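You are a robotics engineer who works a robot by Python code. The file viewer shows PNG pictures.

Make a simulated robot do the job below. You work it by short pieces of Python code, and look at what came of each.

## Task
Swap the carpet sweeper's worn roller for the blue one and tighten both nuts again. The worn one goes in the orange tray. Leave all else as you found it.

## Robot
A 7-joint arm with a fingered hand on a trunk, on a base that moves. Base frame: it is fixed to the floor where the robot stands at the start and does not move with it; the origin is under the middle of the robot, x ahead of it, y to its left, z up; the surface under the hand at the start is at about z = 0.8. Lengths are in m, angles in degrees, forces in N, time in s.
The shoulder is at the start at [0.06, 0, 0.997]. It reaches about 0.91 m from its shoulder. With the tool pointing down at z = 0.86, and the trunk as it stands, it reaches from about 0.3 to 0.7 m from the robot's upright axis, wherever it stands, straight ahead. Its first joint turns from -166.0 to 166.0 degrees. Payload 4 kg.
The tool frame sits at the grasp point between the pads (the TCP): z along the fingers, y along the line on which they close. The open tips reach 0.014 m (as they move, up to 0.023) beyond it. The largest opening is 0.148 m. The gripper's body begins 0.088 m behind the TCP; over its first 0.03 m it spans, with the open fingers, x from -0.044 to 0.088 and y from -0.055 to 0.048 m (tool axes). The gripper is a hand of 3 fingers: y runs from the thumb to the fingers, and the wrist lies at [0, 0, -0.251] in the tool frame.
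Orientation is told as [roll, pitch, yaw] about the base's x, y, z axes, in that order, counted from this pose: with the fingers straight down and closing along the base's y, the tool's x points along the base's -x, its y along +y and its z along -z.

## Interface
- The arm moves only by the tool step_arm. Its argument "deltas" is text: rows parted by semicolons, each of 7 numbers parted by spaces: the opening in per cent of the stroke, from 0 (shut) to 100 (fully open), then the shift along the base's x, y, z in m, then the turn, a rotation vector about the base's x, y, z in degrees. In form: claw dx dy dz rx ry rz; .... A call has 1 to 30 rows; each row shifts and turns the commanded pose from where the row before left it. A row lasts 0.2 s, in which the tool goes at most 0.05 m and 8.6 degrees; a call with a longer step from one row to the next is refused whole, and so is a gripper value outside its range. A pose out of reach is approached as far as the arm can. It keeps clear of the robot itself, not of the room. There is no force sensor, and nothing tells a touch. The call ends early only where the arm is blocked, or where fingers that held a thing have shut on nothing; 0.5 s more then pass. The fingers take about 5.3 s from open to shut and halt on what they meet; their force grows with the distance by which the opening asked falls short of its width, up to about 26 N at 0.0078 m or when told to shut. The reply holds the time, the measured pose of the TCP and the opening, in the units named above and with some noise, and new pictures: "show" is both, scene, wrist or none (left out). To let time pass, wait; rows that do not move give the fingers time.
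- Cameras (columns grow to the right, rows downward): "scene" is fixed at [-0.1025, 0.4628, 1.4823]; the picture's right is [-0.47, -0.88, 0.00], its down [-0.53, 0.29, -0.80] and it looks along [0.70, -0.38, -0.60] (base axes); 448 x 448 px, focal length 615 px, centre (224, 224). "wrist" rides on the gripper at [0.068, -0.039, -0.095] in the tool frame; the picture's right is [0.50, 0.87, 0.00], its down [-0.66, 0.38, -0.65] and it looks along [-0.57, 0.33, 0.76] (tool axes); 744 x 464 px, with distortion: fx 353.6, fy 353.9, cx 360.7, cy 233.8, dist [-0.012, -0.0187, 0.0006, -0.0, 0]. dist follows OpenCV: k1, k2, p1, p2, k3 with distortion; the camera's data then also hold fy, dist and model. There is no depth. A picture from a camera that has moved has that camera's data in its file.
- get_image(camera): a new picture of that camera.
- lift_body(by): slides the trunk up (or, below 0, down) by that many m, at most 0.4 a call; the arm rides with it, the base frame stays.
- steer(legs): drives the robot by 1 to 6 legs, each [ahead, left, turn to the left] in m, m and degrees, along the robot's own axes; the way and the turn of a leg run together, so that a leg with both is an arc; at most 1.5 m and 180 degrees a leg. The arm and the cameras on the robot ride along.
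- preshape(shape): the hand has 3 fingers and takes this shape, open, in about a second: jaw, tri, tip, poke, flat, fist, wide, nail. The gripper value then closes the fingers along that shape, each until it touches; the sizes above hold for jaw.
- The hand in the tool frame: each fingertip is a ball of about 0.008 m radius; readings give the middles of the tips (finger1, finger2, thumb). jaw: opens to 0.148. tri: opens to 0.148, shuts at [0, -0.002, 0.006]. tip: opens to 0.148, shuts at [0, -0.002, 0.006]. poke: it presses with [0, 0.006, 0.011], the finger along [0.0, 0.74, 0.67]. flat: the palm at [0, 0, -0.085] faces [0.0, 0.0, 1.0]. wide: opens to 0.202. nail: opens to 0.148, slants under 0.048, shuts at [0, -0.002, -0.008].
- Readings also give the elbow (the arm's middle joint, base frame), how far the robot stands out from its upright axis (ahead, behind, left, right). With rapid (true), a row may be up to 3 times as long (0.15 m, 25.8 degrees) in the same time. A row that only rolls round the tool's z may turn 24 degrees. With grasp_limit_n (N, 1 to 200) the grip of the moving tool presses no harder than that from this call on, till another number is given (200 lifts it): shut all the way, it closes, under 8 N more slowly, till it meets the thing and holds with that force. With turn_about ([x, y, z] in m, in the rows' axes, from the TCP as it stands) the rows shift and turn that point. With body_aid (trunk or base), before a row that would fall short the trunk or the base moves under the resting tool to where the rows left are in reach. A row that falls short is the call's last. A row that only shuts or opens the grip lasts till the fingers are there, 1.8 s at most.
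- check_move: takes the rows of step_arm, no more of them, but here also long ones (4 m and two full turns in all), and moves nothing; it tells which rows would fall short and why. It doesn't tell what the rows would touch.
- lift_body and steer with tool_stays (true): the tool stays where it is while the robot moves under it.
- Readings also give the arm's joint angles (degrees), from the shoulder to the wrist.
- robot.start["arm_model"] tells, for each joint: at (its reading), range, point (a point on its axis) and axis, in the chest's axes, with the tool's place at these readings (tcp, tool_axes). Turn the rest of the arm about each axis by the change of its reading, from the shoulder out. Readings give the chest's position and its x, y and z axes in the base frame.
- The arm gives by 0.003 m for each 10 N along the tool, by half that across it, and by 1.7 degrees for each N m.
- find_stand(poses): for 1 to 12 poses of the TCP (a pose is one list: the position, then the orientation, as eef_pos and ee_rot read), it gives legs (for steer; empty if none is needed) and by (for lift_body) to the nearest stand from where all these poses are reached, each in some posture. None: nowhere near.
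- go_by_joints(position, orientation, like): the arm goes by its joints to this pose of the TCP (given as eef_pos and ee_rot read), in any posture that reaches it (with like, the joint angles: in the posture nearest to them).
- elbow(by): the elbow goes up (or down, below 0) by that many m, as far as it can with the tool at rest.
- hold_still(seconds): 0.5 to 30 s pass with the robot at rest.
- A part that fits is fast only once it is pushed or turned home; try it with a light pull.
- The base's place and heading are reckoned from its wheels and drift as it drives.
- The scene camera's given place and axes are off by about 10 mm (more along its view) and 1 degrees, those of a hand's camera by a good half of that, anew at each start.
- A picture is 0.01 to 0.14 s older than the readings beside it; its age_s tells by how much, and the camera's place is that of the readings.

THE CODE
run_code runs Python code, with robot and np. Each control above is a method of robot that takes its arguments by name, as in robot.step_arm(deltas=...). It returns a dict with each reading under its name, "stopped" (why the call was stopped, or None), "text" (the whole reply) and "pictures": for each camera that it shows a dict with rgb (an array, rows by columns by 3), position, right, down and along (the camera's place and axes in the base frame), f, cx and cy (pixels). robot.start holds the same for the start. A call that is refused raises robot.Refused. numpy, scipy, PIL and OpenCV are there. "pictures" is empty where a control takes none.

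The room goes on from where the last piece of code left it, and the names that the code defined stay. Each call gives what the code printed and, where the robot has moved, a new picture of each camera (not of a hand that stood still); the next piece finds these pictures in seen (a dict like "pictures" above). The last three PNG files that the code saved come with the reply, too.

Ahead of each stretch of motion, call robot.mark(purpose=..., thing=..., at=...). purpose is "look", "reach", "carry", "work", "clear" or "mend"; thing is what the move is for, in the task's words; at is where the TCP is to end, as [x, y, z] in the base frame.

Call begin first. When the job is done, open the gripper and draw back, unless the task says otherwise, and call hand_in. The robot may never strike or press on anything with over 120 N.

Request:
begin()

```text
The code runs in /workdir/runs/start0.
time_s: 0.0
eef_pos: [0.3833, 0.1042, 0.9963]
ee_rot: [0.0, 0.0, 0.0]
gripper_width: 0.1478
shape: jaw
fingertips: [[0.0705, 0.0407, 0.0062], [-0.0715, 0.0409, 0.0057], [-0.0001, -0.0825, 0.0058]]
joint angles: [-12.8, -2.0, 4.8, 114.0, 0.2, 68.0, -72.4]
elbow: [0.0817, 0.0085, 1.338]
trunk travel left (down, up): [-0.432, 0.158]
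robot x, y, heading: [-0.0021, 0.0003, -0.0]
stands out: [0.465, 0.285, 0.339, 0.261]
chest position: [-0.0002, 0.0009, 0.9968]
chest axes: [[1.0, 0.0, 0.0], [0.0, 1.0, -0.0001], [0.0, 0.0001, 1.0]]
at 0 s; pictures: scene, wrist
```

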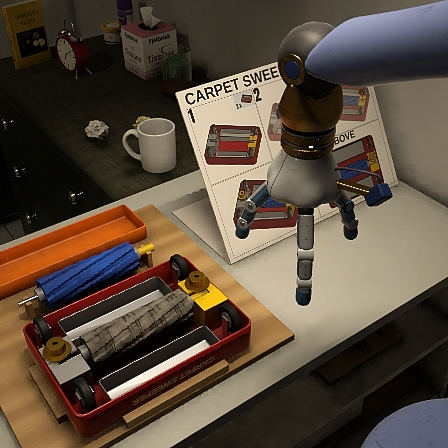

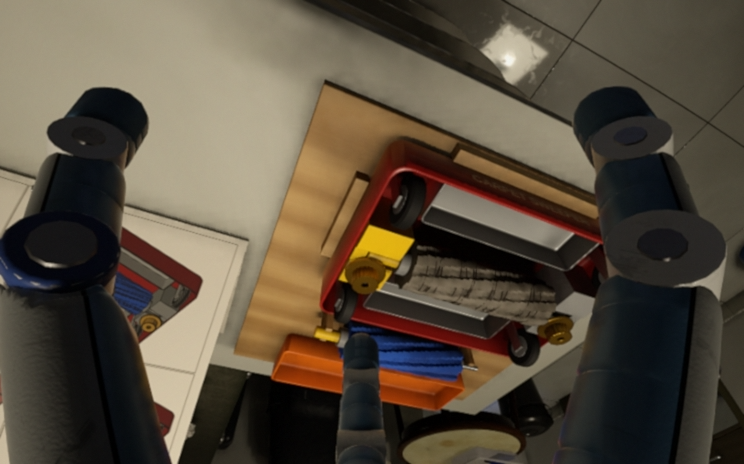

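```python
from PIL import Image
import cv2, json
print(robot.start.keys())
print(robot.start['text'])
print(robot.start['arm_model'])
def save(p,name,scale=2,crop=None):
    im=Image.fromarray(p['rgb'] if isinstance(p,dict) else p)
    if crop: im=im.crop(crop)
    im=im.resize((int(im.width*scale),int(im.height*scale)),Image.LANCZOS)
    im.save(name)
P=robot.start['pictures']
for k in P: print(k,{a:b for a,b in P[k].items() if a!='rgb'})
save(P['scene'],'a.png',4,(0,180,300,448))
save(P['scene'],'b.png',4,(170,50,420,280))
save(P['wrist'],'c.png',3,(230,100,630,440))
```

```text
dict_keys(['stopped', 'text', 'time_s', 'eef_pos', 'ee_rot', 'gripper_width', 'shape', 'fingertips', 'joint angles', 'elbow', 'trunk travel left (down, up)', 'robot x, y, heading', 'stands out', 'chest position', 'chest axes', 'pictures', 'arm_model'])
time_s: 0.0
eef_pos: [0.3833, 0.1042, 0.9963]
ee_rot: [0.0, 0.0, 0.0]
gripper_width: 0.1478
shape: jaw
fingertips: [[0.0705, 0.0407, 0.0062], [-0.0715, 0.0409, 0.0057], [-0.0001, -0.0825, 0.0058]]
joint angles: [-12.8, -2.0, 4.8, 114.0, 0.2, 68.0, -72.4]
elbow: [0.0817, 0.0085, 1.338]
trunk travel left (down, up): [-0.432, 0.158]
robot x, y, heading: [-0.0021, 0.0003, -0.0]
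stands out: [0.465, 0.285, 0.339, 0.261]
chest position: [-0.0002, 0.0009, 0.9968]
chest axes: [[1.0, 0.0, 0.0], [0.0, 1.0, -0.0001], [0.0, 0.0001, 1.0]]
{'at': [-12.84, -1.99, 4.84, 113.97, 0.18, 68.01, -72.38], 'range': [[-164.0, 164.0], [-84.0, 118.0], [-147.0, 147.0], [2.0, 147.0], [-164.0, 164.0], [-115.0, 115.0], [-172.0, 172.0]], 'point': [[0.06, -0.0001, -0.1617], [0.06, -0.0001, 0.0002], [0.0566, -0.0009, 0.1011], [0.0833, 0.0084, 0.3379], [0.1878, 0.0417, 0.333], [0.3822, 0.1034, 0.2507], [0.3822, 0.1034, 0.1807]], 'axis': [[0.0, 0.0001, -1.0], [-0.2222, 0.975, 0.0001], [-0.0339, -0.0078, 0.9994], [-0.3037, 0.9528, -0.0029], [0.8838, 0.2806, -0.3743], [-0.3026, 0.9531, 0.0001], [0.0001, 0.0001, -1.0]], 'slides': [False, False, False, False, False, False, False], 'tcp': [0.3822, 0.1034, 0.0], 'tool_axes': [[-1.0, 0.0001, -0.0001], [0.0001, 1.0, 0.0001], [0.0001, 0.0001, -1.0]]}
scene {'position': array([-0.1025,  0.4628,  1.4823]), 'right': array([-0.4748, -0.8801,  0.    ]), 'down': array([-0.5311,  0.2865, -0.7974]), 'along': array([ 0.7018, -0.3786, -0.6035]), 'f': 615.4, 'cx': 224.0, 'cy': 224.0, 'age_s': 0.114}
wrist {'position': array([0.3149, 0.0661, 1.0911]), 'right': array([-4.989e-01,  8.667e-01, -7.000e-04]), 'down': array([0.6555, 0.3779, 0.6538]), 'along': array([ 0.5668,  0.3257, -0.7567]), 'f': 353.6, 'cx': 360.7, 'cy': 233.8, 'fy': 353.9, 'dist': array([-0.012 , -0.0187,  0.0006, -0.    ,  0.    ]), 'model': 'radial', 'age_s': 0.027}
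at 0 s; pictures: a.png, b.png, c.png
```

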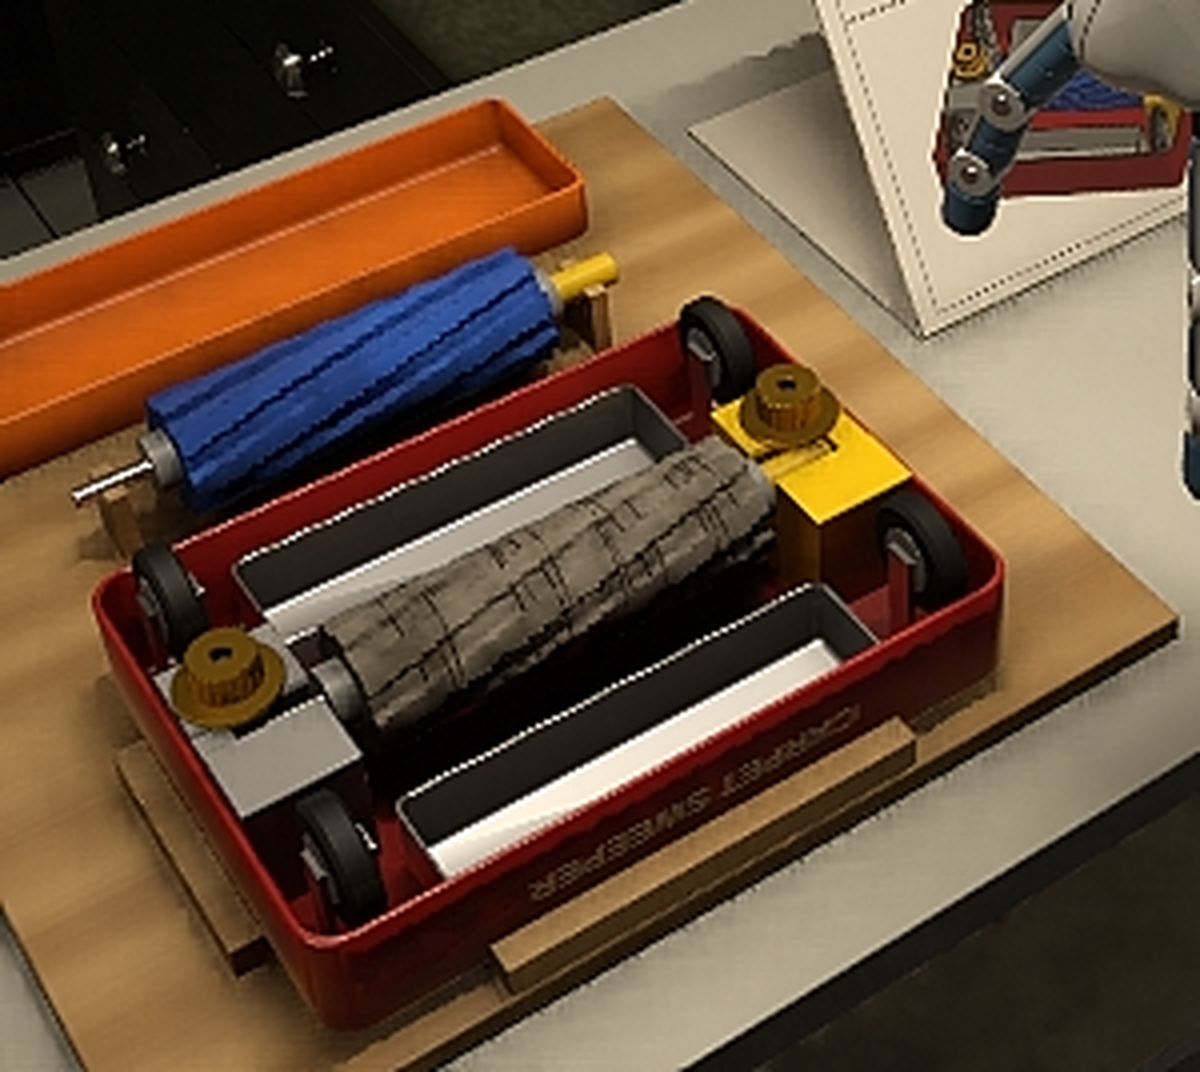

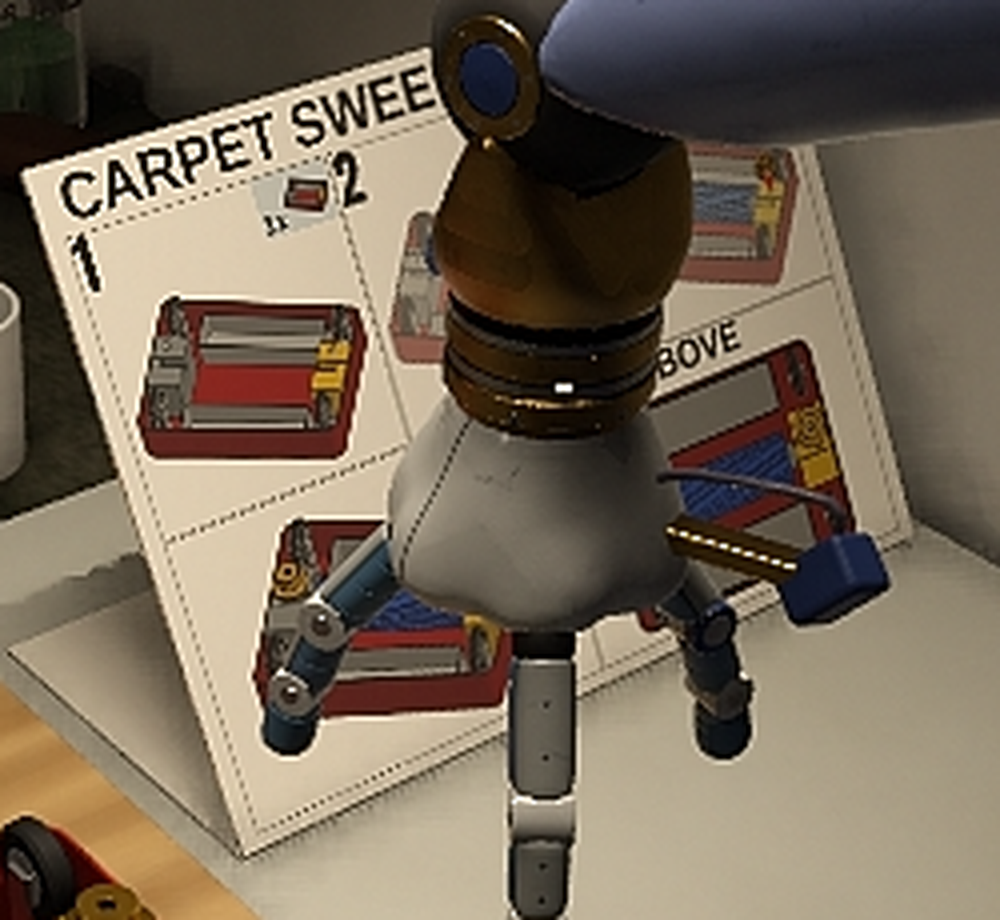

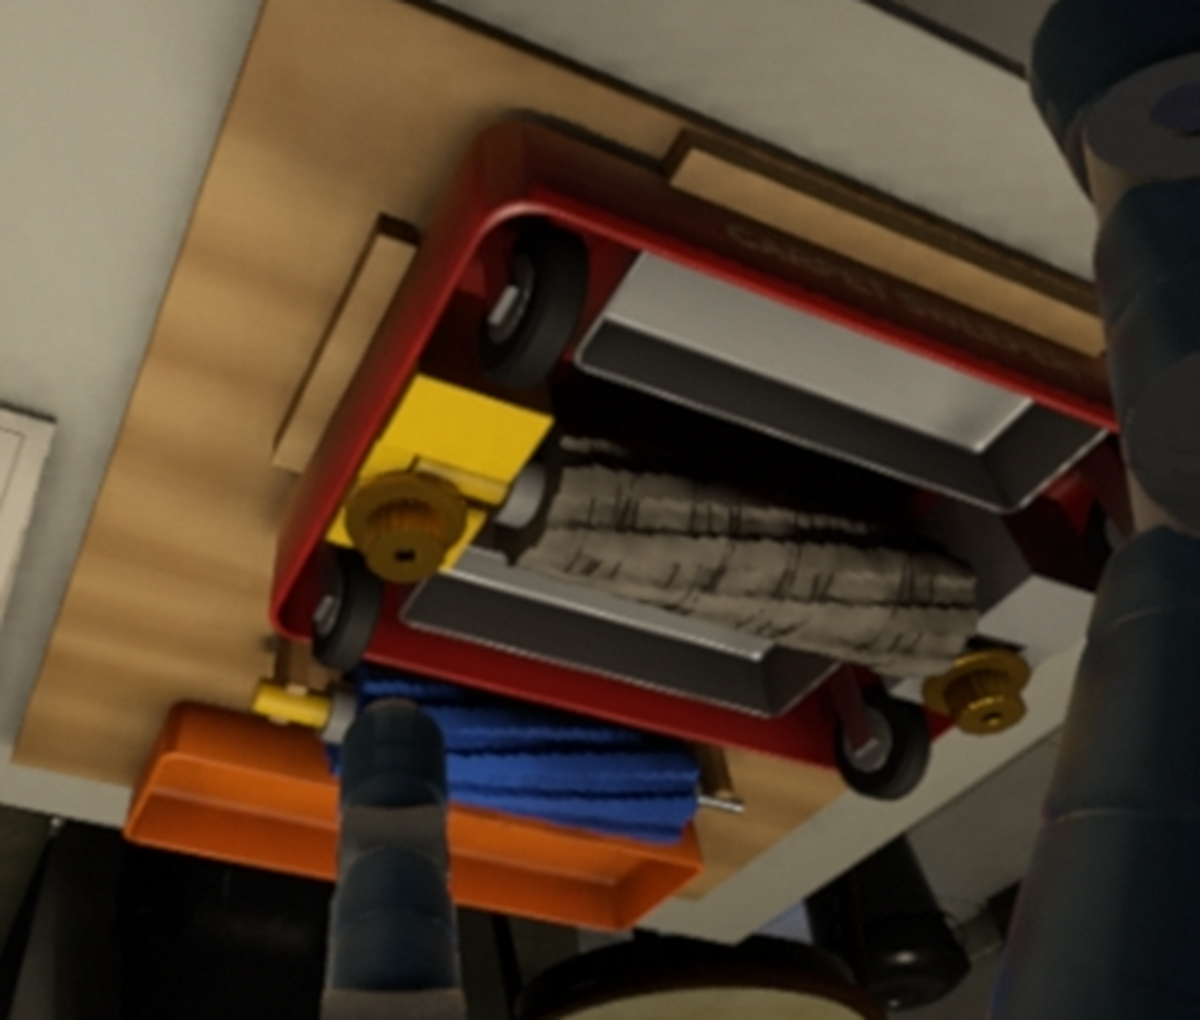

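```python
from scipy.spatial.transform import Rotation as Rot
def avg(cam,n=8):
    ps=[robot.get_image(camera=cam)['pictures'][cam] for i in range(n)]
    p=dict(ps[0]); p['rgb']=np.mean([q['rgb'].astype(float) for q in ps],0).round().astype(np.uint8)
    for k in ['position','right','down','along']: p[k]=np.mean([q[k] for q in ps],0)
    return p
def ray(p,u,v):
    if 'dist' in p:
        K=np.array([[p['f'],0,p['cx']],[0,p['fy'],p['cy']],[0,0,1]])
        x,y=cv2.undistortPoints(np.array([[[u,v]]],float),K,np.array(p['dist'],float))[0,0]
    else: x,y=(u-p['cx'])/p['f'],(v-p['cy'])/p['f']
    d=p['along']+x*p['right']+y*p['down']
    return np.array(p['position']),d/np.linalg.norm(d)
def proj(p,X):
    X=np.atleast_2d(X)-p['position']
    z=X@p['along']; x=X@p['right']/z; y=X@p['down']/z
    if 'dist' in p:
        k1,k2,p1,p2,k3=p['dist']; r2=x*x+y*y; s=1+k1*r2+k2*r2*r2+k3*r2**3
        x,y=x*s+2*p1*x*y+p2*(r2+2*x*x), y*s+p1*(r2+2*y*y)+2*p2*x*y
    return np.stack([p['cx']+p['f']*x,p['cy']+p.get('fy',p['f'])*y],1)
def onz(p,u,v,z):
    o,d=ray(p,u,v); return o+d*(z-o[2])/d[2]
def tri(*obs):
    A=np.zeros((3,3));b=np.zeros(3);R=[]
    for p,u,v in obs:
        o,d=ray(p,u,v);M=np.eye(3)-np.outer(d,d);A+=M;b+=M@o;R.append((o,M))
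    X=np.linalg.solve(A,b)
    return X.round(4),[round(float(np.linalg.norm(M@(X-o))),4) for o,M in R]
S0=avg('scene');W0=avg('wrist')
s=lambda u,v:(S0,u/4,180+v/4)
w=lambda u,v:(W0,230+u/3,100+v/3)
for n,a,b in [('nutY',(787,383),(404,554)),('nutG',(222,655),(992,717)),('ycorner_in',(820,521),(553,420)),('ycorner_out',(912,474),(417,375)),('board corner',(1178,622),(288,-52)),('blue yellow end',(615,266),(257,698)),('blue pin',(75,496),(742,806)),('tray far right',(497,99),(125,835)),('tray near right',(582,180),(165,754)),('board far',(608,96),(14,762)),('g corner',(361,756),(1031,575))]:
    print(n,tri(s(*a),w(*b)))
save(S0,'a.png',10,(160,250,250,330))
save(S0,'b.png',10,(20,310,110,400))
save(W0,'c.png',8,(320,210,440,310))
```

```text
nutY (array([0.5056, 0.182 , 0.8896]), [0.0061, 0.0061])
nutG (array([0.4802, 0.3982, 0.886 ]), [0.0073, 0.0073])
ycorner_in (array([0.4529, 0.1973, 0.874 ]), [0.0071, 0.0071])
ycorner_out (array([0.4583, 0.1578, 0.8735]), [0.0069, 0.0069])
board corner (array([0.3979, 0.0831, 0.8135]), [0.0074, 0.0074])
blue yellow end (array([0.6354, 0.1951, 0.8571]), [0.0066, 0.0066])
blue pin (array([0.6144, 0.4193, 0.8501]), [0.0065, 0.0065])
tray far right (array([0.7716, 0.1928, 0.853 ]), [0.0056, 0.0056])
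tray near right (array([0.6991, 0.1827, 0.8526]), [0.0056, 0.0056])
board far (array([0.7807, 0.1373, 0.8294]), [0.0047, 0.0047])
g corner (array([0.4336, 0.3703, 0.8695]), [0.0073, 0.0073])
at 0 s; pictures: a.png, b.png, c.png
```

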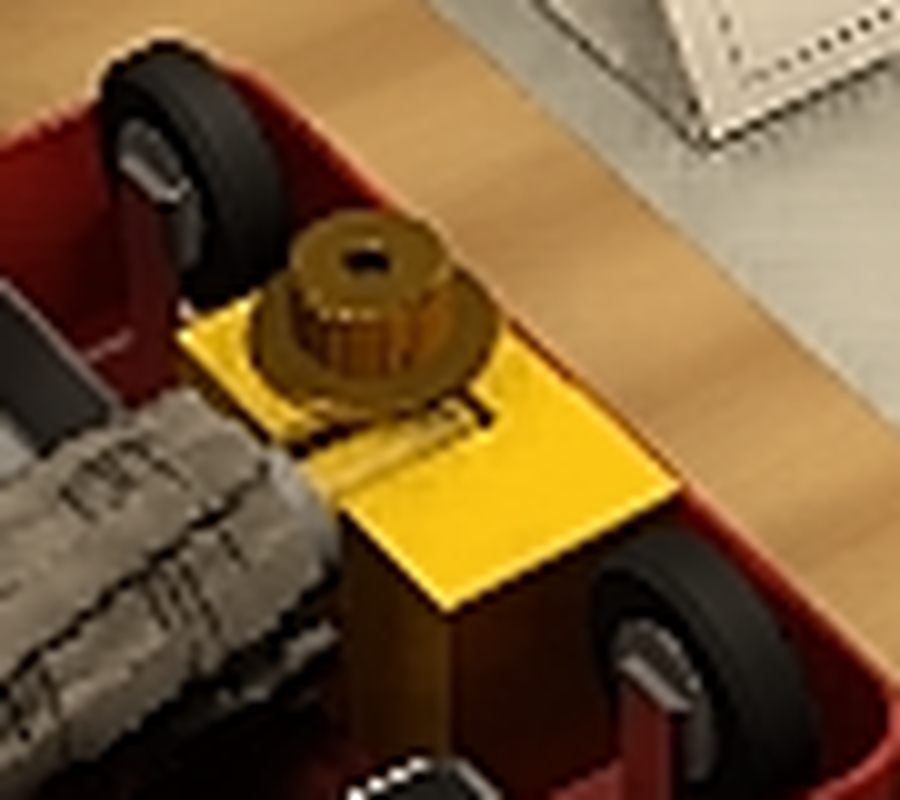

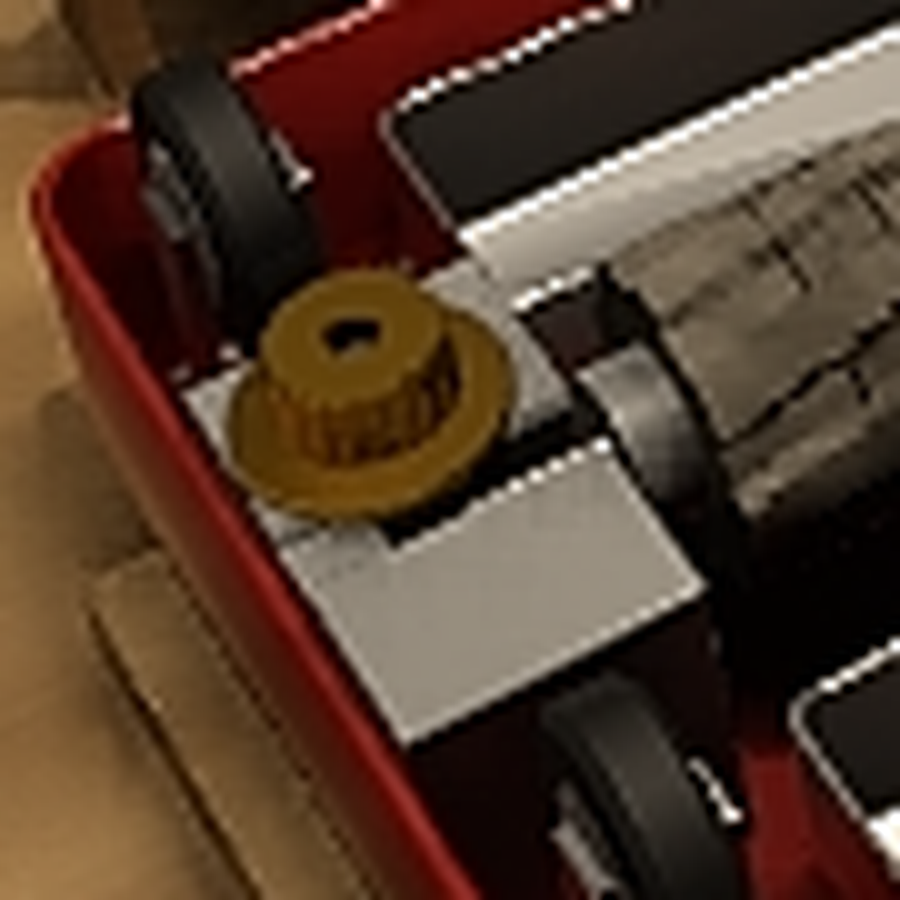

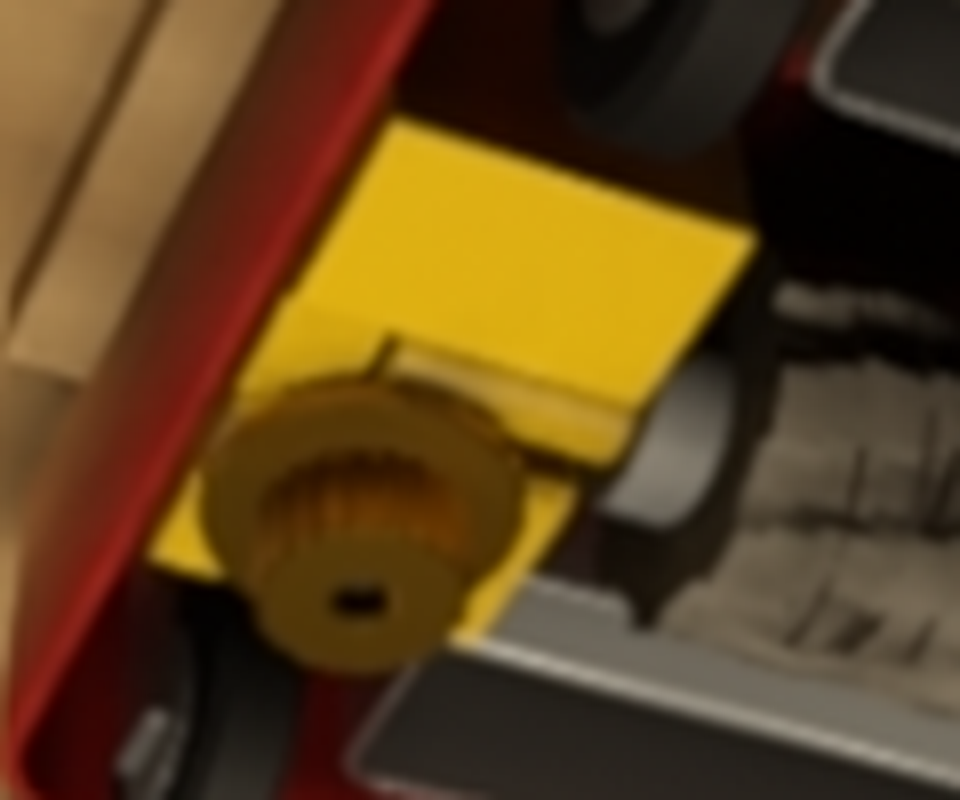

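```python
print('card bottom', tri((S0,231.3,263.8),(W0,248.5,239.5)))
for z in (0.98,1.0,1.02): print(onz(S0,176,93,z))
def rows(L): return '; '.join(' '.join(f'{x:.5f}' for x in r) for r in L)
print(robot.check_move(deltas=rows([[35,0.03,0.02,-0.01,0,0,-57]]*4+[[35,0,0,-0.065,0,0,0]]+[[0,0,0,0,0,0,80]]*4))['text'])
print(robot.check_move(deltas=rows([[35,0.097,0.294,-0.1,0,0,0]]))['text'])
print(robot.check_move(deltas=rows([[35,0.24,0.2,-0.13,0,0,-84]]))['text'])
print(robot.check_move(deltas=rows([[35,0.34,0.21,-0.13,0,0,-84]]))['text'])
```

```text
card bottom (array([0.5745, 0.0861, 0.82  ]), [0.0056, 0.0056])
[0.88400377 0.03324291 0.98      ]
[0.8447243  0.05034652 1.        ]
[0.80544484 0.06745012 1.02      ]
every row is in reach
fingertips at the last pose, as now bent (base frame): [[0.464, 0.111, 0.886], [0.459, 0.253, 0.886], [0.584, 0.186, 0.886]]
every row is in reach
fingertips at the last pose, as now bent (base frame): [[0.408, 0.438, 0.891], [0.55, 0.438, 0.891], [0.479, 0.315, 0.891]]
every row is in reach
fingertips at the last pose, as now bent (base frame): [[0.656, 0.378, 0.861], [0.67, 0.237, 0.861], [0.541, 0.295, 0.861]]
would fall short: row 1 (row 1: the arm is stretched; short by 0.09 m and 18.0 degrees; no clear posture reaches the last pose from here; it does with the base 0.2 m ahead and 0.0 to the left; with body_aid the robot looks for a place from which the rows are in reach)
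fingertips at the last pose, as now bent (base frame): [[0.756, 0.388, 0.861], [0.77, 0.247, 0.861], [0.641, 0.305, 0.861]]
at 0 s; pictures: scene, wrist
```

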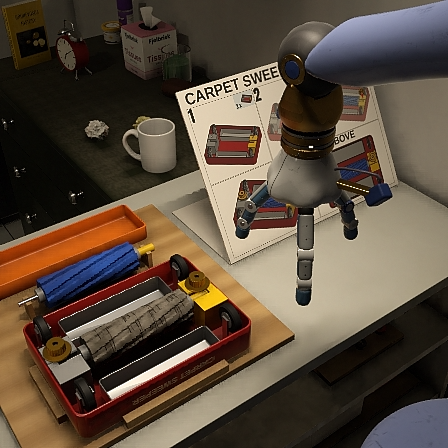

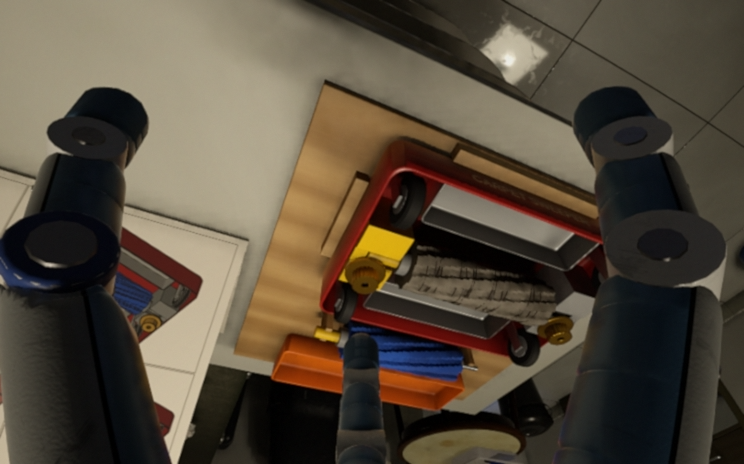

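```python
R0=np.diag([-1.,1,-1])
LOG=[]
def Rtool(e): return Rot.from_euler('xyz',e,degrees=True).as_matrix()@R0
def brief(r):
    print({k:r.get(k) for k in ['stopped','time_s','eef_pos','ee_rot','gripper_width','fingertips','joint angles']})
def snap(name,r,n=4):
    d=dict(name=name,r={k:v for k,v in r.items() if k!='pictures'},W=avg('wrist',n),S=avg('scene',n)); LOG.append(d); return d
LOG.append(dict(name='start',r=robot.start,W=W0,S=S0))
robot.mark(purpose='reach',thing='nut on the yellow block',at=[0.505,0.182,0.89])
r=robot.step_arm(deltas=rows([[100-4*(i+1),0.008,0.003,0,0,0,-8] for i in range(8)]))
print(r['text'])
d=snap('a1',r)
print(robot.get_image(camera='wrist').keys())
save(d['W'],'a.png',2)
```

```text
time_s: 2.1
eef_pos: [0.4464, 0.1268, 0.9964]
ee_rot: [0.0, 0.2, -64.2]
gripper_width: 0.1042
shape: jaw
fingertips: [[0.051, 0.0293, 0.0056], [-0.0511, 0.029, 0.0059], [0.0005, -0.0594, 0.0051]]
joint angles: [-15.0, 9.3, 3.4, 100.6, -0.3, 70.1, -7.3]
elbow: [0.1494, 0.0272, 1.3223]
joints allow a turn about the tool's z of: [180.0, -170.0]
trunk travel left (down, up): [-0.432, 0.158]
robot x, y, heading: [-0.0021, 0.0003, -0.0]
stands out: [0.519, 0.285, 0.339, 0.261]
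chest position: [-0.0003, 0.0008, 0.9968]
chest axes: [[1.0, 0.0, 0.0001], [0.0, 1.0, 0.0], [-0.0001, 0.0, 1.0]]
dict_keys(['stopped', 'text', 'taken', 'pictures'])
at 2 s; pictures: scene, wrist, a.png
```

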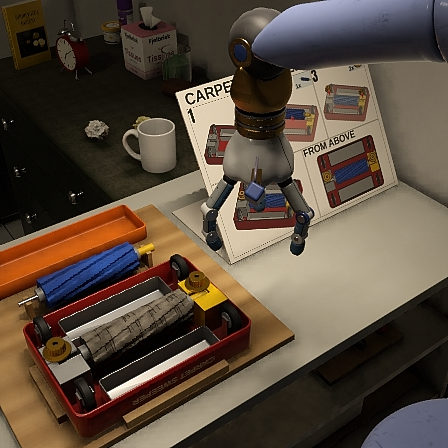

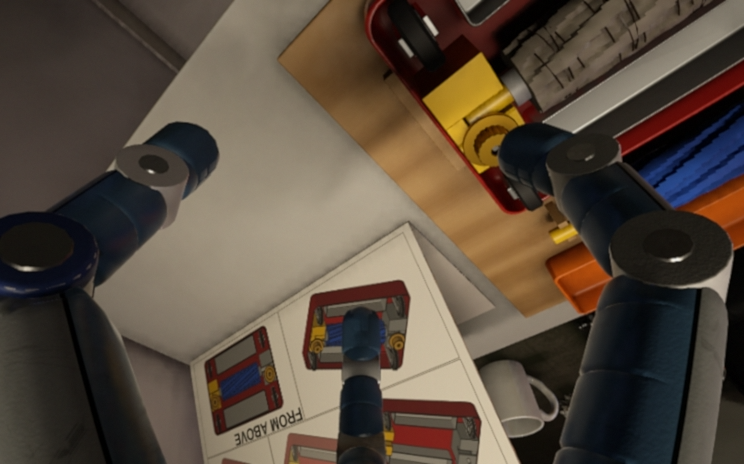

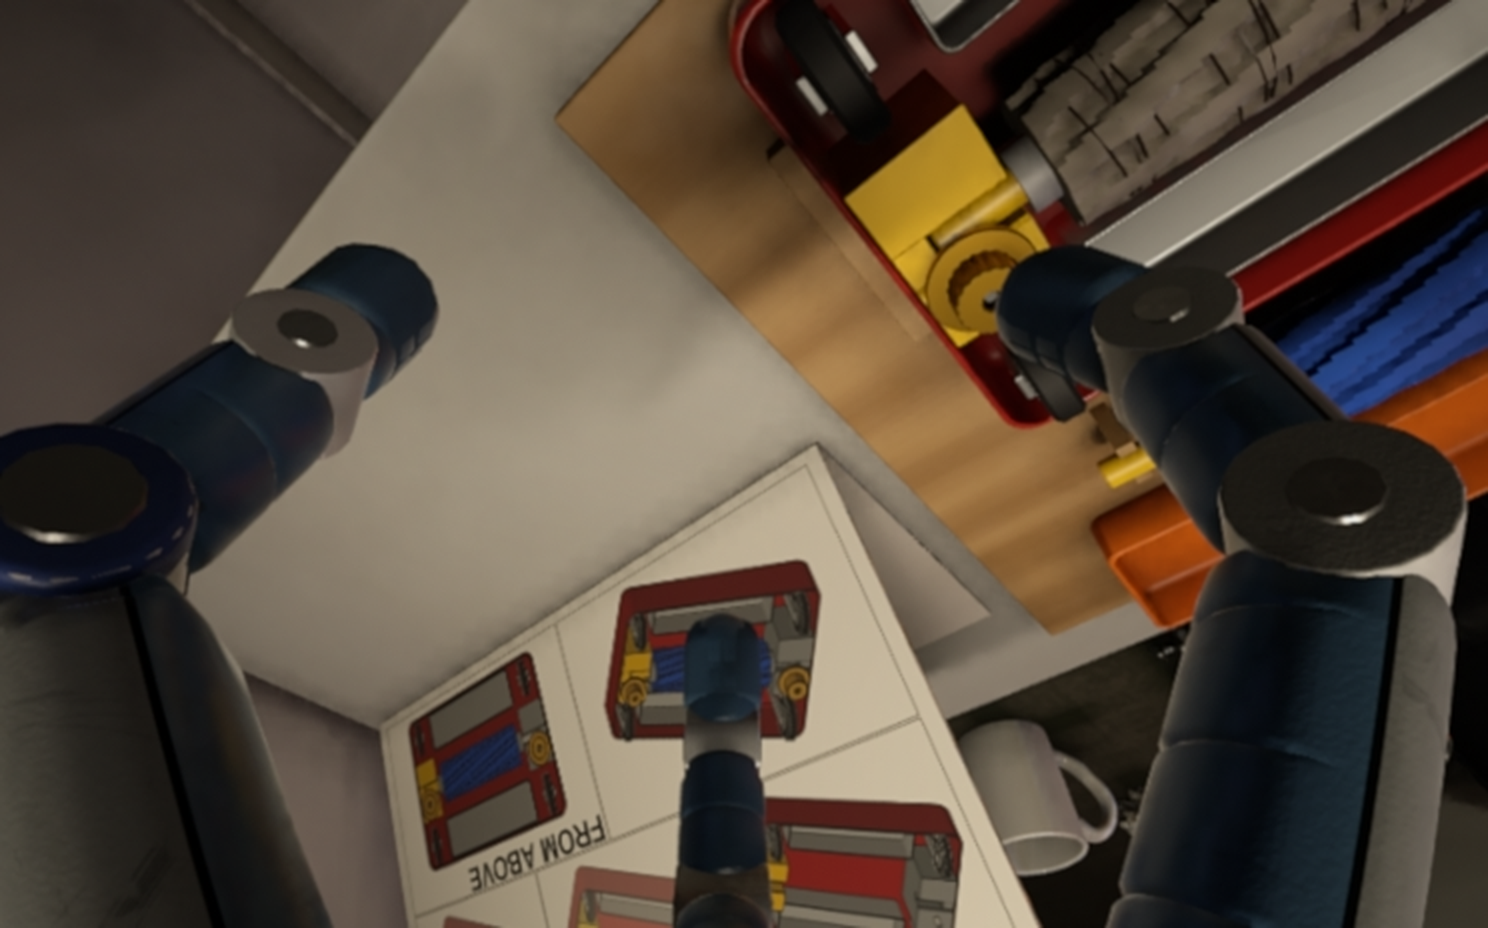

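```python
save(d['S'],'b.png',7,(270,55,410,215))
r=robot.step_arm(deltas=rows([[68-2*(i+1),0.004,0.0035,-0.001,0,0,-8.2] for i in range(10)]),show='none')
brief(r)
d=snap('a2',r)
save(d['W'],'a.png',2)
```

```text
{'stopped': None, 'time_s': 4.5, 'eef_pos': [0.4867, 0.1625, 0.9876], 'ee_rot': [-0.2, -0.1, -146.1], 'gripper_width': 0.0698, 'fingertips': [[0.0373, 0.0214, 0.0055], [-0.0369, 0.022, 0.0054], [0.0005, -0.0432, 0.0069]], 'joint angles': [-24.6, 18.1, -4.9, 90.5, 1.8, 71.6, 75.5]}
at 4 s; pictures: scene, wrist, b.png, a.png
```

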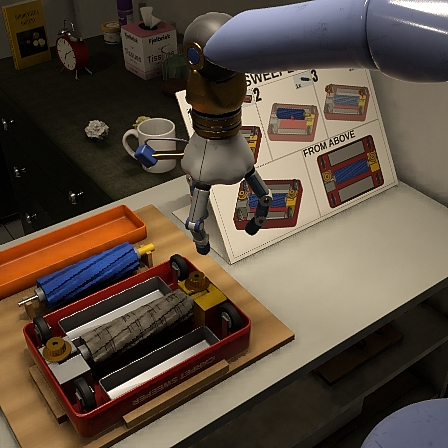

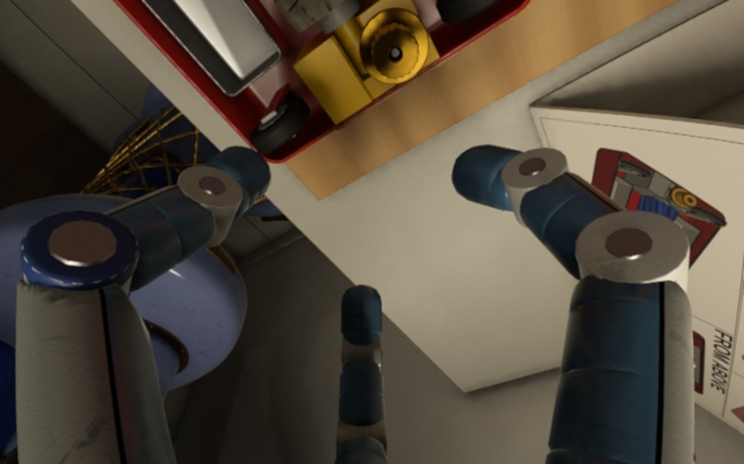

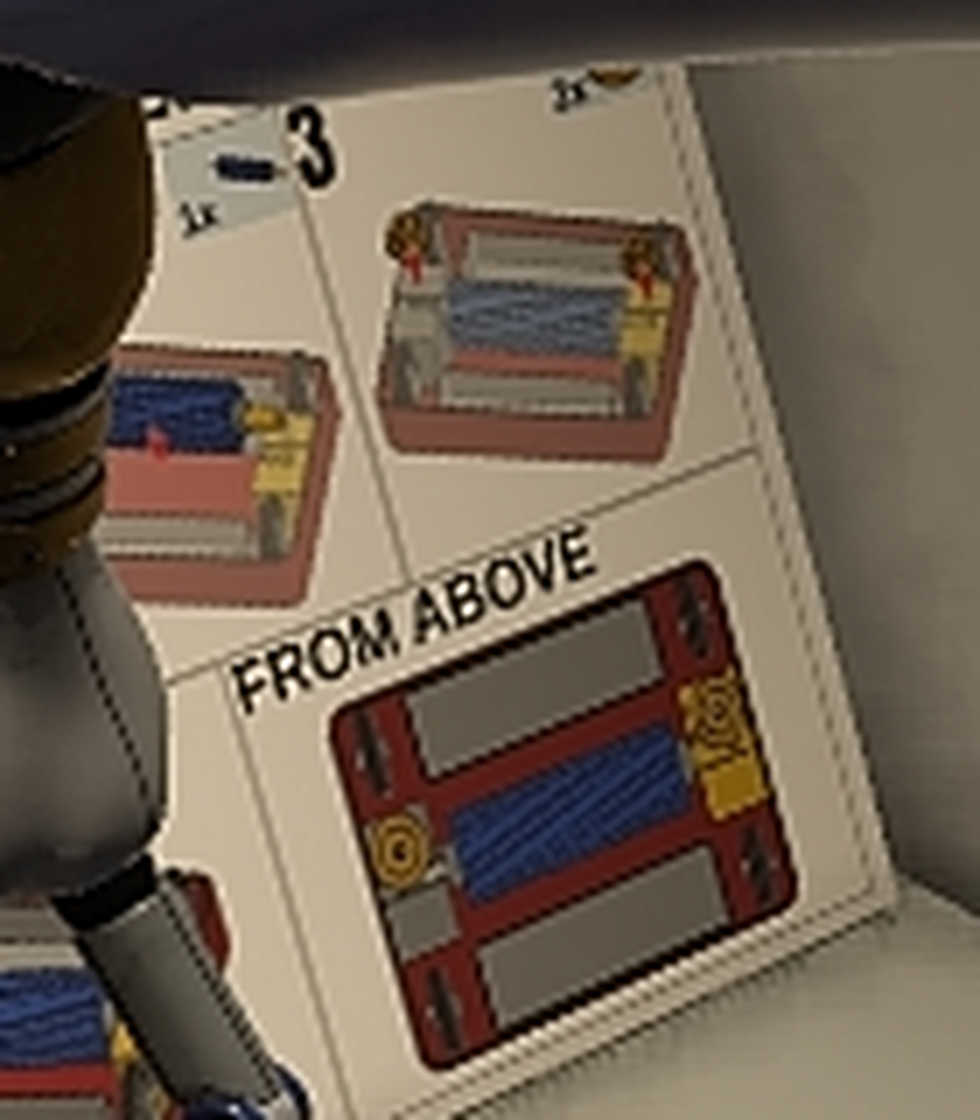

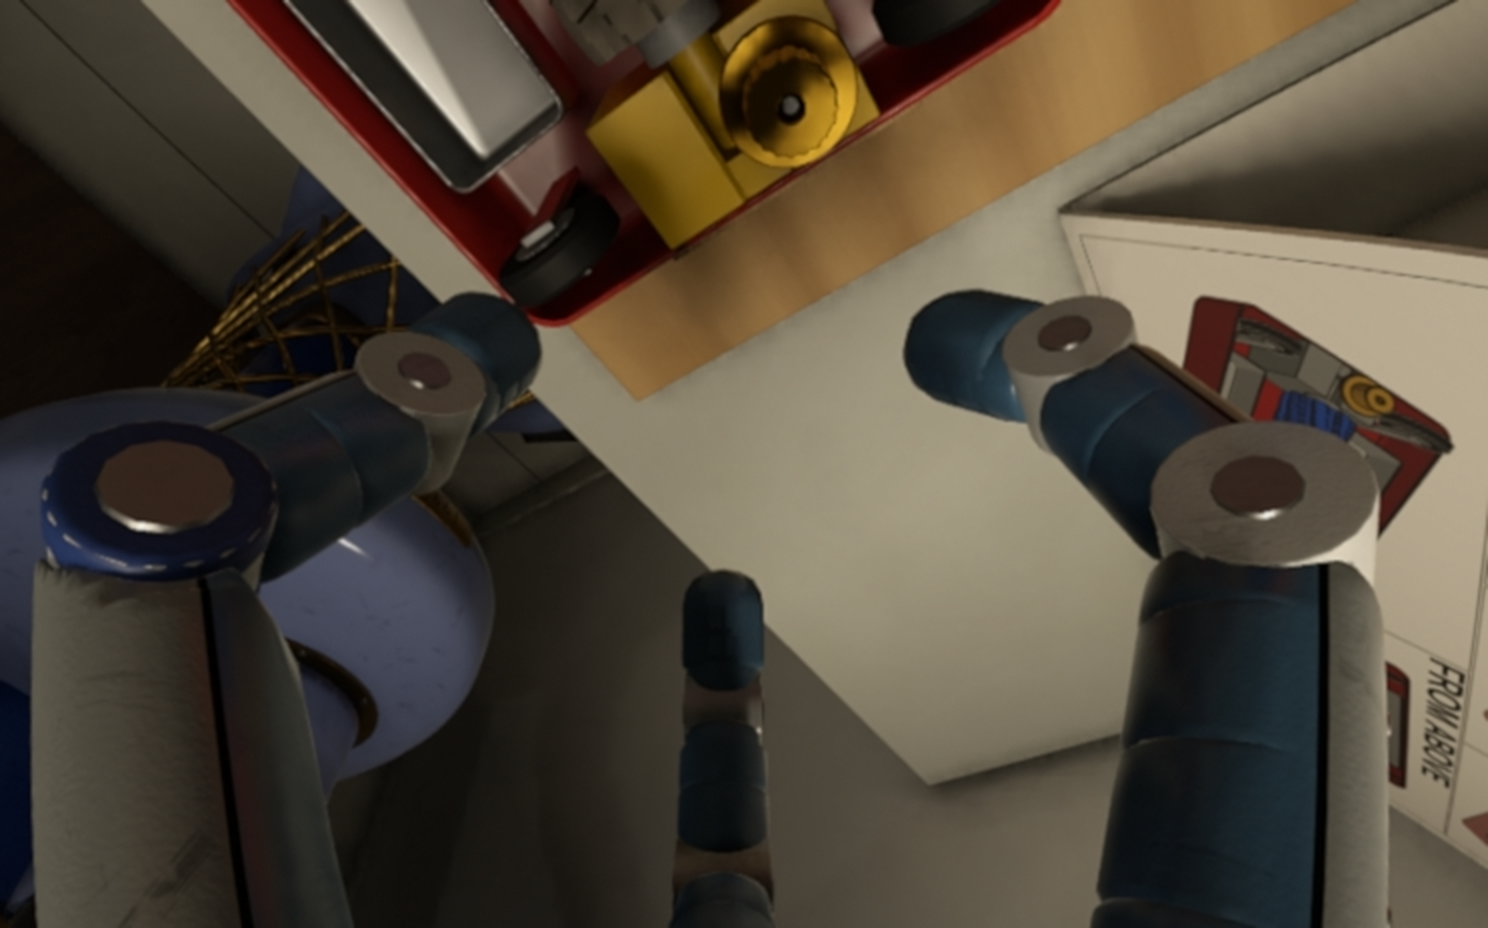

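```python
W1,W2=LOG[1]['W'],LOG[2]['W']
print(tri(w(404,554),(W2,790/2,110/2)))
print(tri(w(553,420),(W1,962/2,104/2),(W2,587/2,131/2)))
print(tri(w(417,375),(W1,845/2,198/2),(W2,672/2,249/2)))
print(tri(w(288,-52),(W1,556/2,120/2),(W2,640/2,402/2)))
r=robot.step_arm(deltas=rows([[48-1.3*(i+1),0.0012,0.0018,-0.0048,0,0,-8.4] for i in range(10)]),show='none')
brief(r)
d=snap('a3',r)
save(d['W'],'a.png',2)
```

```text
(array([0.5145, 0.1839, 0.8899]), [0.0008, 0.0008])
(array([0.4617, 0.1994, 0.8749]), [0.0016, 0.0008, 0.0008])
(array([0.4666, 0.1593, 0.875 ]), [0.0014, 0.0007, 0.0007])
(array([0.4047, 0.0846, 0.8215]), [0.0032, 0.0015, 0.0019])
{'stopped': None, 'time_s': 7.0, 'eef_pos': [0.4991, 0.1815, 0.9394], 'ee_rot': [0.2, -0.1, 129.8], 'gripper_width': 0.0509, 'fingertips': [[0.03, 0.0166, 0.0057], [-0.0291, 0.0175, 0.0069], [-0.0006, -0.0335, 0.0063]], 'joint angles': [-36.0, 24.1, -18.1, 91.6, 8.1, 65.9, 156.2]}
at 7 s; pictures: scene, wrist, a.png
```

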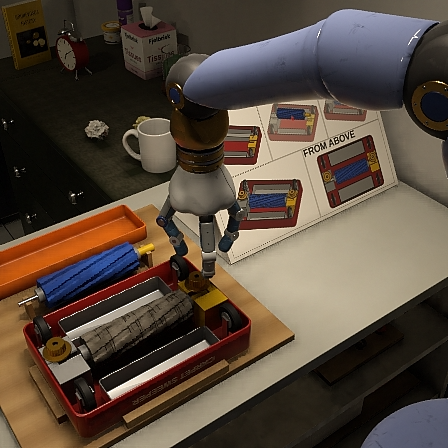

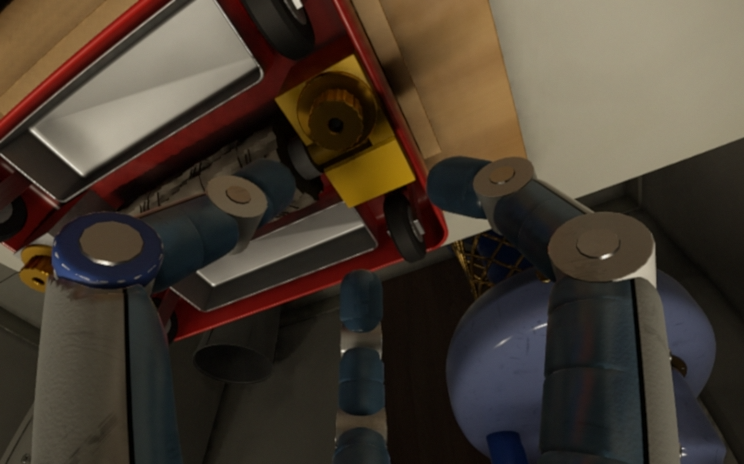

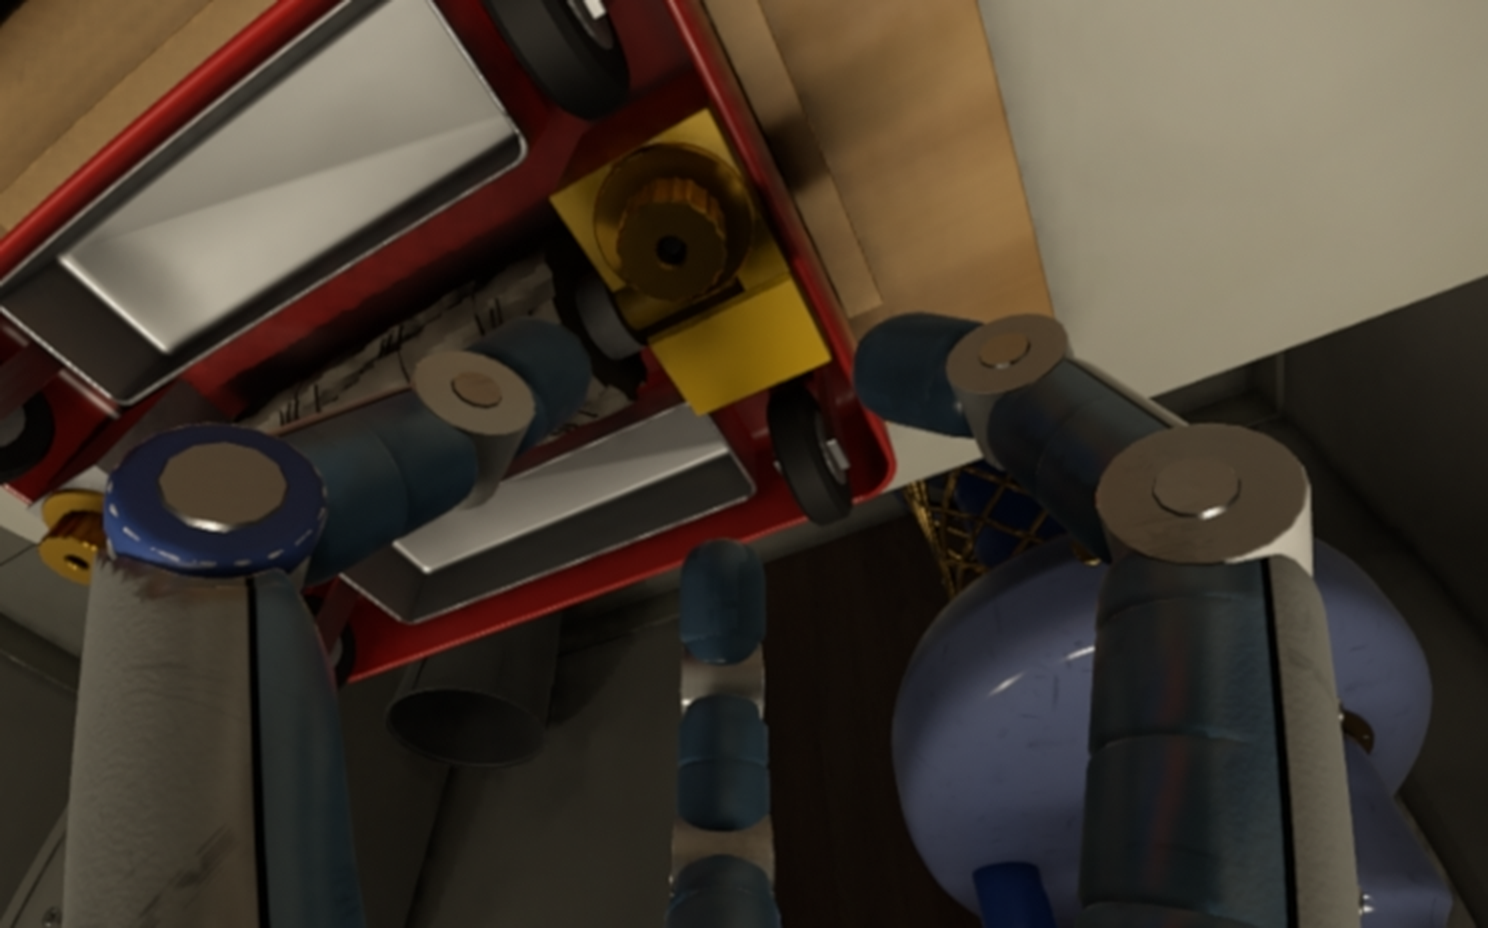

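```python
from PIL import ImageDraw
def zoom(p,c,half,scale,marks=(),gamma=1.0,lines=()):
    rgb=p['rgb'] if isinstance(p,dict) else p
    hx,hy=(half,half) if np.isscalar(half) else half
    N=(int(2*hx*scale),int(2*hy*scale))
    M=np.array([[1/scale,0,c[0]-hx],[0,1/scale,c[1]-hy]])
    im=cv2.warpAffine(rgb,M,N,flags=cv2.INTER_CUBIC|cv2.WARP_INVERSE_MAP)
    if gamma!=1: im=(255*(im/255.)**gamma).astype(np.uint8)
    im=Image.fromarray(im);D=ImageDraw.Draw(im)
    T=lambda m:((m[0]-c[0]+hx)*scale,(m[1]-c[1]+hy)*scale)
    for m in marks:
        x,y=T(m)
        D.line([x-6,y,x+6,y],fill=(0,255,0));D.line([x,y-6,x,y+6],fill=(0,255,0))
    for L in lines: D.line([T(m) for m in L],fill=(0,255,255))
    return im
def sheet(items,name,cols=6,half=10,scale=10):
    n=len(items);S=int(2*half*scale);out=Image.new('RGB',(cols*S,((n+cols-1)//cols)*S))
    for i,(lab,p,c) in enumerate(items):
        im=zoom(p,c,half,scale,[c],0.7);ImageDraw.Draw(im).text((3,3),lab,fill=(255,0,255));out.paste(im,((i%cols)*S,(i//cols)*S))
    out.save(name)
# pixel-index coordinates
s2=lambda u,v:(u/4-.5,180+v/4-.5); w2=lambda u,v:(230+u/3-.5,100+v/3-.5); h=lambda u,v:(u/2-.5,v/2-.5)
OBS={
'nutY':{'S':(196.2,275.6),0:(364.4,284.5),2:h(790,110),3:h(671,250)},
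'nutG':{'S':(54.6,342.9),0:w2(992,717),3:h(77,561)},
'yin':{'S':(204.2,310.7),0:(414.6,239.0),1:h(962,104),2:h(587,131),3:h(699,415)},
'yout':{'S':(227.8,298.2),0:(368.8,223.7),1:h(845,198),2:h(672,249),3:h(831,359)},
'yin2':{'S':(177.2,282.8),3:h(550,199)},
'yout2':{0:(338,279.1),1:h(958,347),2:h(880,116),3:h(708,109)},
'board':{'S':s2(1178,622),0:(325.5,82.5),1:h(556,120),2:h(640,402)},
'boardfar':{'S':s2(608,96),0:w2(14,762),1:h(1053,635)},
'card':{'S':(231,263.5),0:(248,239.5),1:h(816,445),2:h(1060,212)},
'gin':{'S':(90,368.3),0:w2(1031,575)},
'pin':{'S':s2(75,496),0:w2(742,806)},
'yend':{'S':s2(615,266),0:w2(257,698),1:h(1105,476)},
}
def pic(k): return S0 if k=='S' else LOG[k]['W']
sheet([(f'{n} {k}',pic(k),c) for n in OBS for k,c in OBS[n].items()],'a.png',cols=7)
zoom(LOG[3]['W'],(362,200),(130,150),4,gamma=0.6).save('b.png')
for d in LOG:
    r=d['r'];R=Rtool(r['ee_rot']);W=d['W']
    print((R.T@(W['position']-r['eef_pos'])).round(4),(R.T@W['right']).round(4),(R.T@W['down']).round(4),(R.T@W['along']).round(4))
print([robot.get_image(camera='wrist')['pictures']['wrist']['position'] for i in range(4)])
print(robot.get_image(camera='wrist')['text'])
```

```text
[ 0.0684 -0.0381 -0.0948] [4.989e-01 8.667e-01 7.000e-04] [-0.6555  0.3779 -0.6538] [-0.5668  0.3257  0.7567]
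[ 0.068  -0.0393 -0.0946] [ 0.5009  0.8655 -0.0015] [-0.6558  0.3785 -0.6532] [-0.5648  0.3281  0.7571]
[ 0.0678 -0.0394 -0.0939] [0.5001 0.8659 0.0012] [-0.655   0.3792 -0.6536] [-0.5665  0.326   0.7569]
[ 0.0676 -0.0389 -0.0938] [ 0.5021  0.8648 -0.0011] [-0.6548  0.3795 -0.6536] [-0.5649  0.3289  0.7568]
[array([0.5726, 0.1546, 1.0329]), array([0.5726, 0.1546, 1.0329]), array([0.5726, 0.1546, 1.0329]), array([0.5726, 0.1546, 1.0329])]
taken
at 7 s; pictures: a.png, b.png
```

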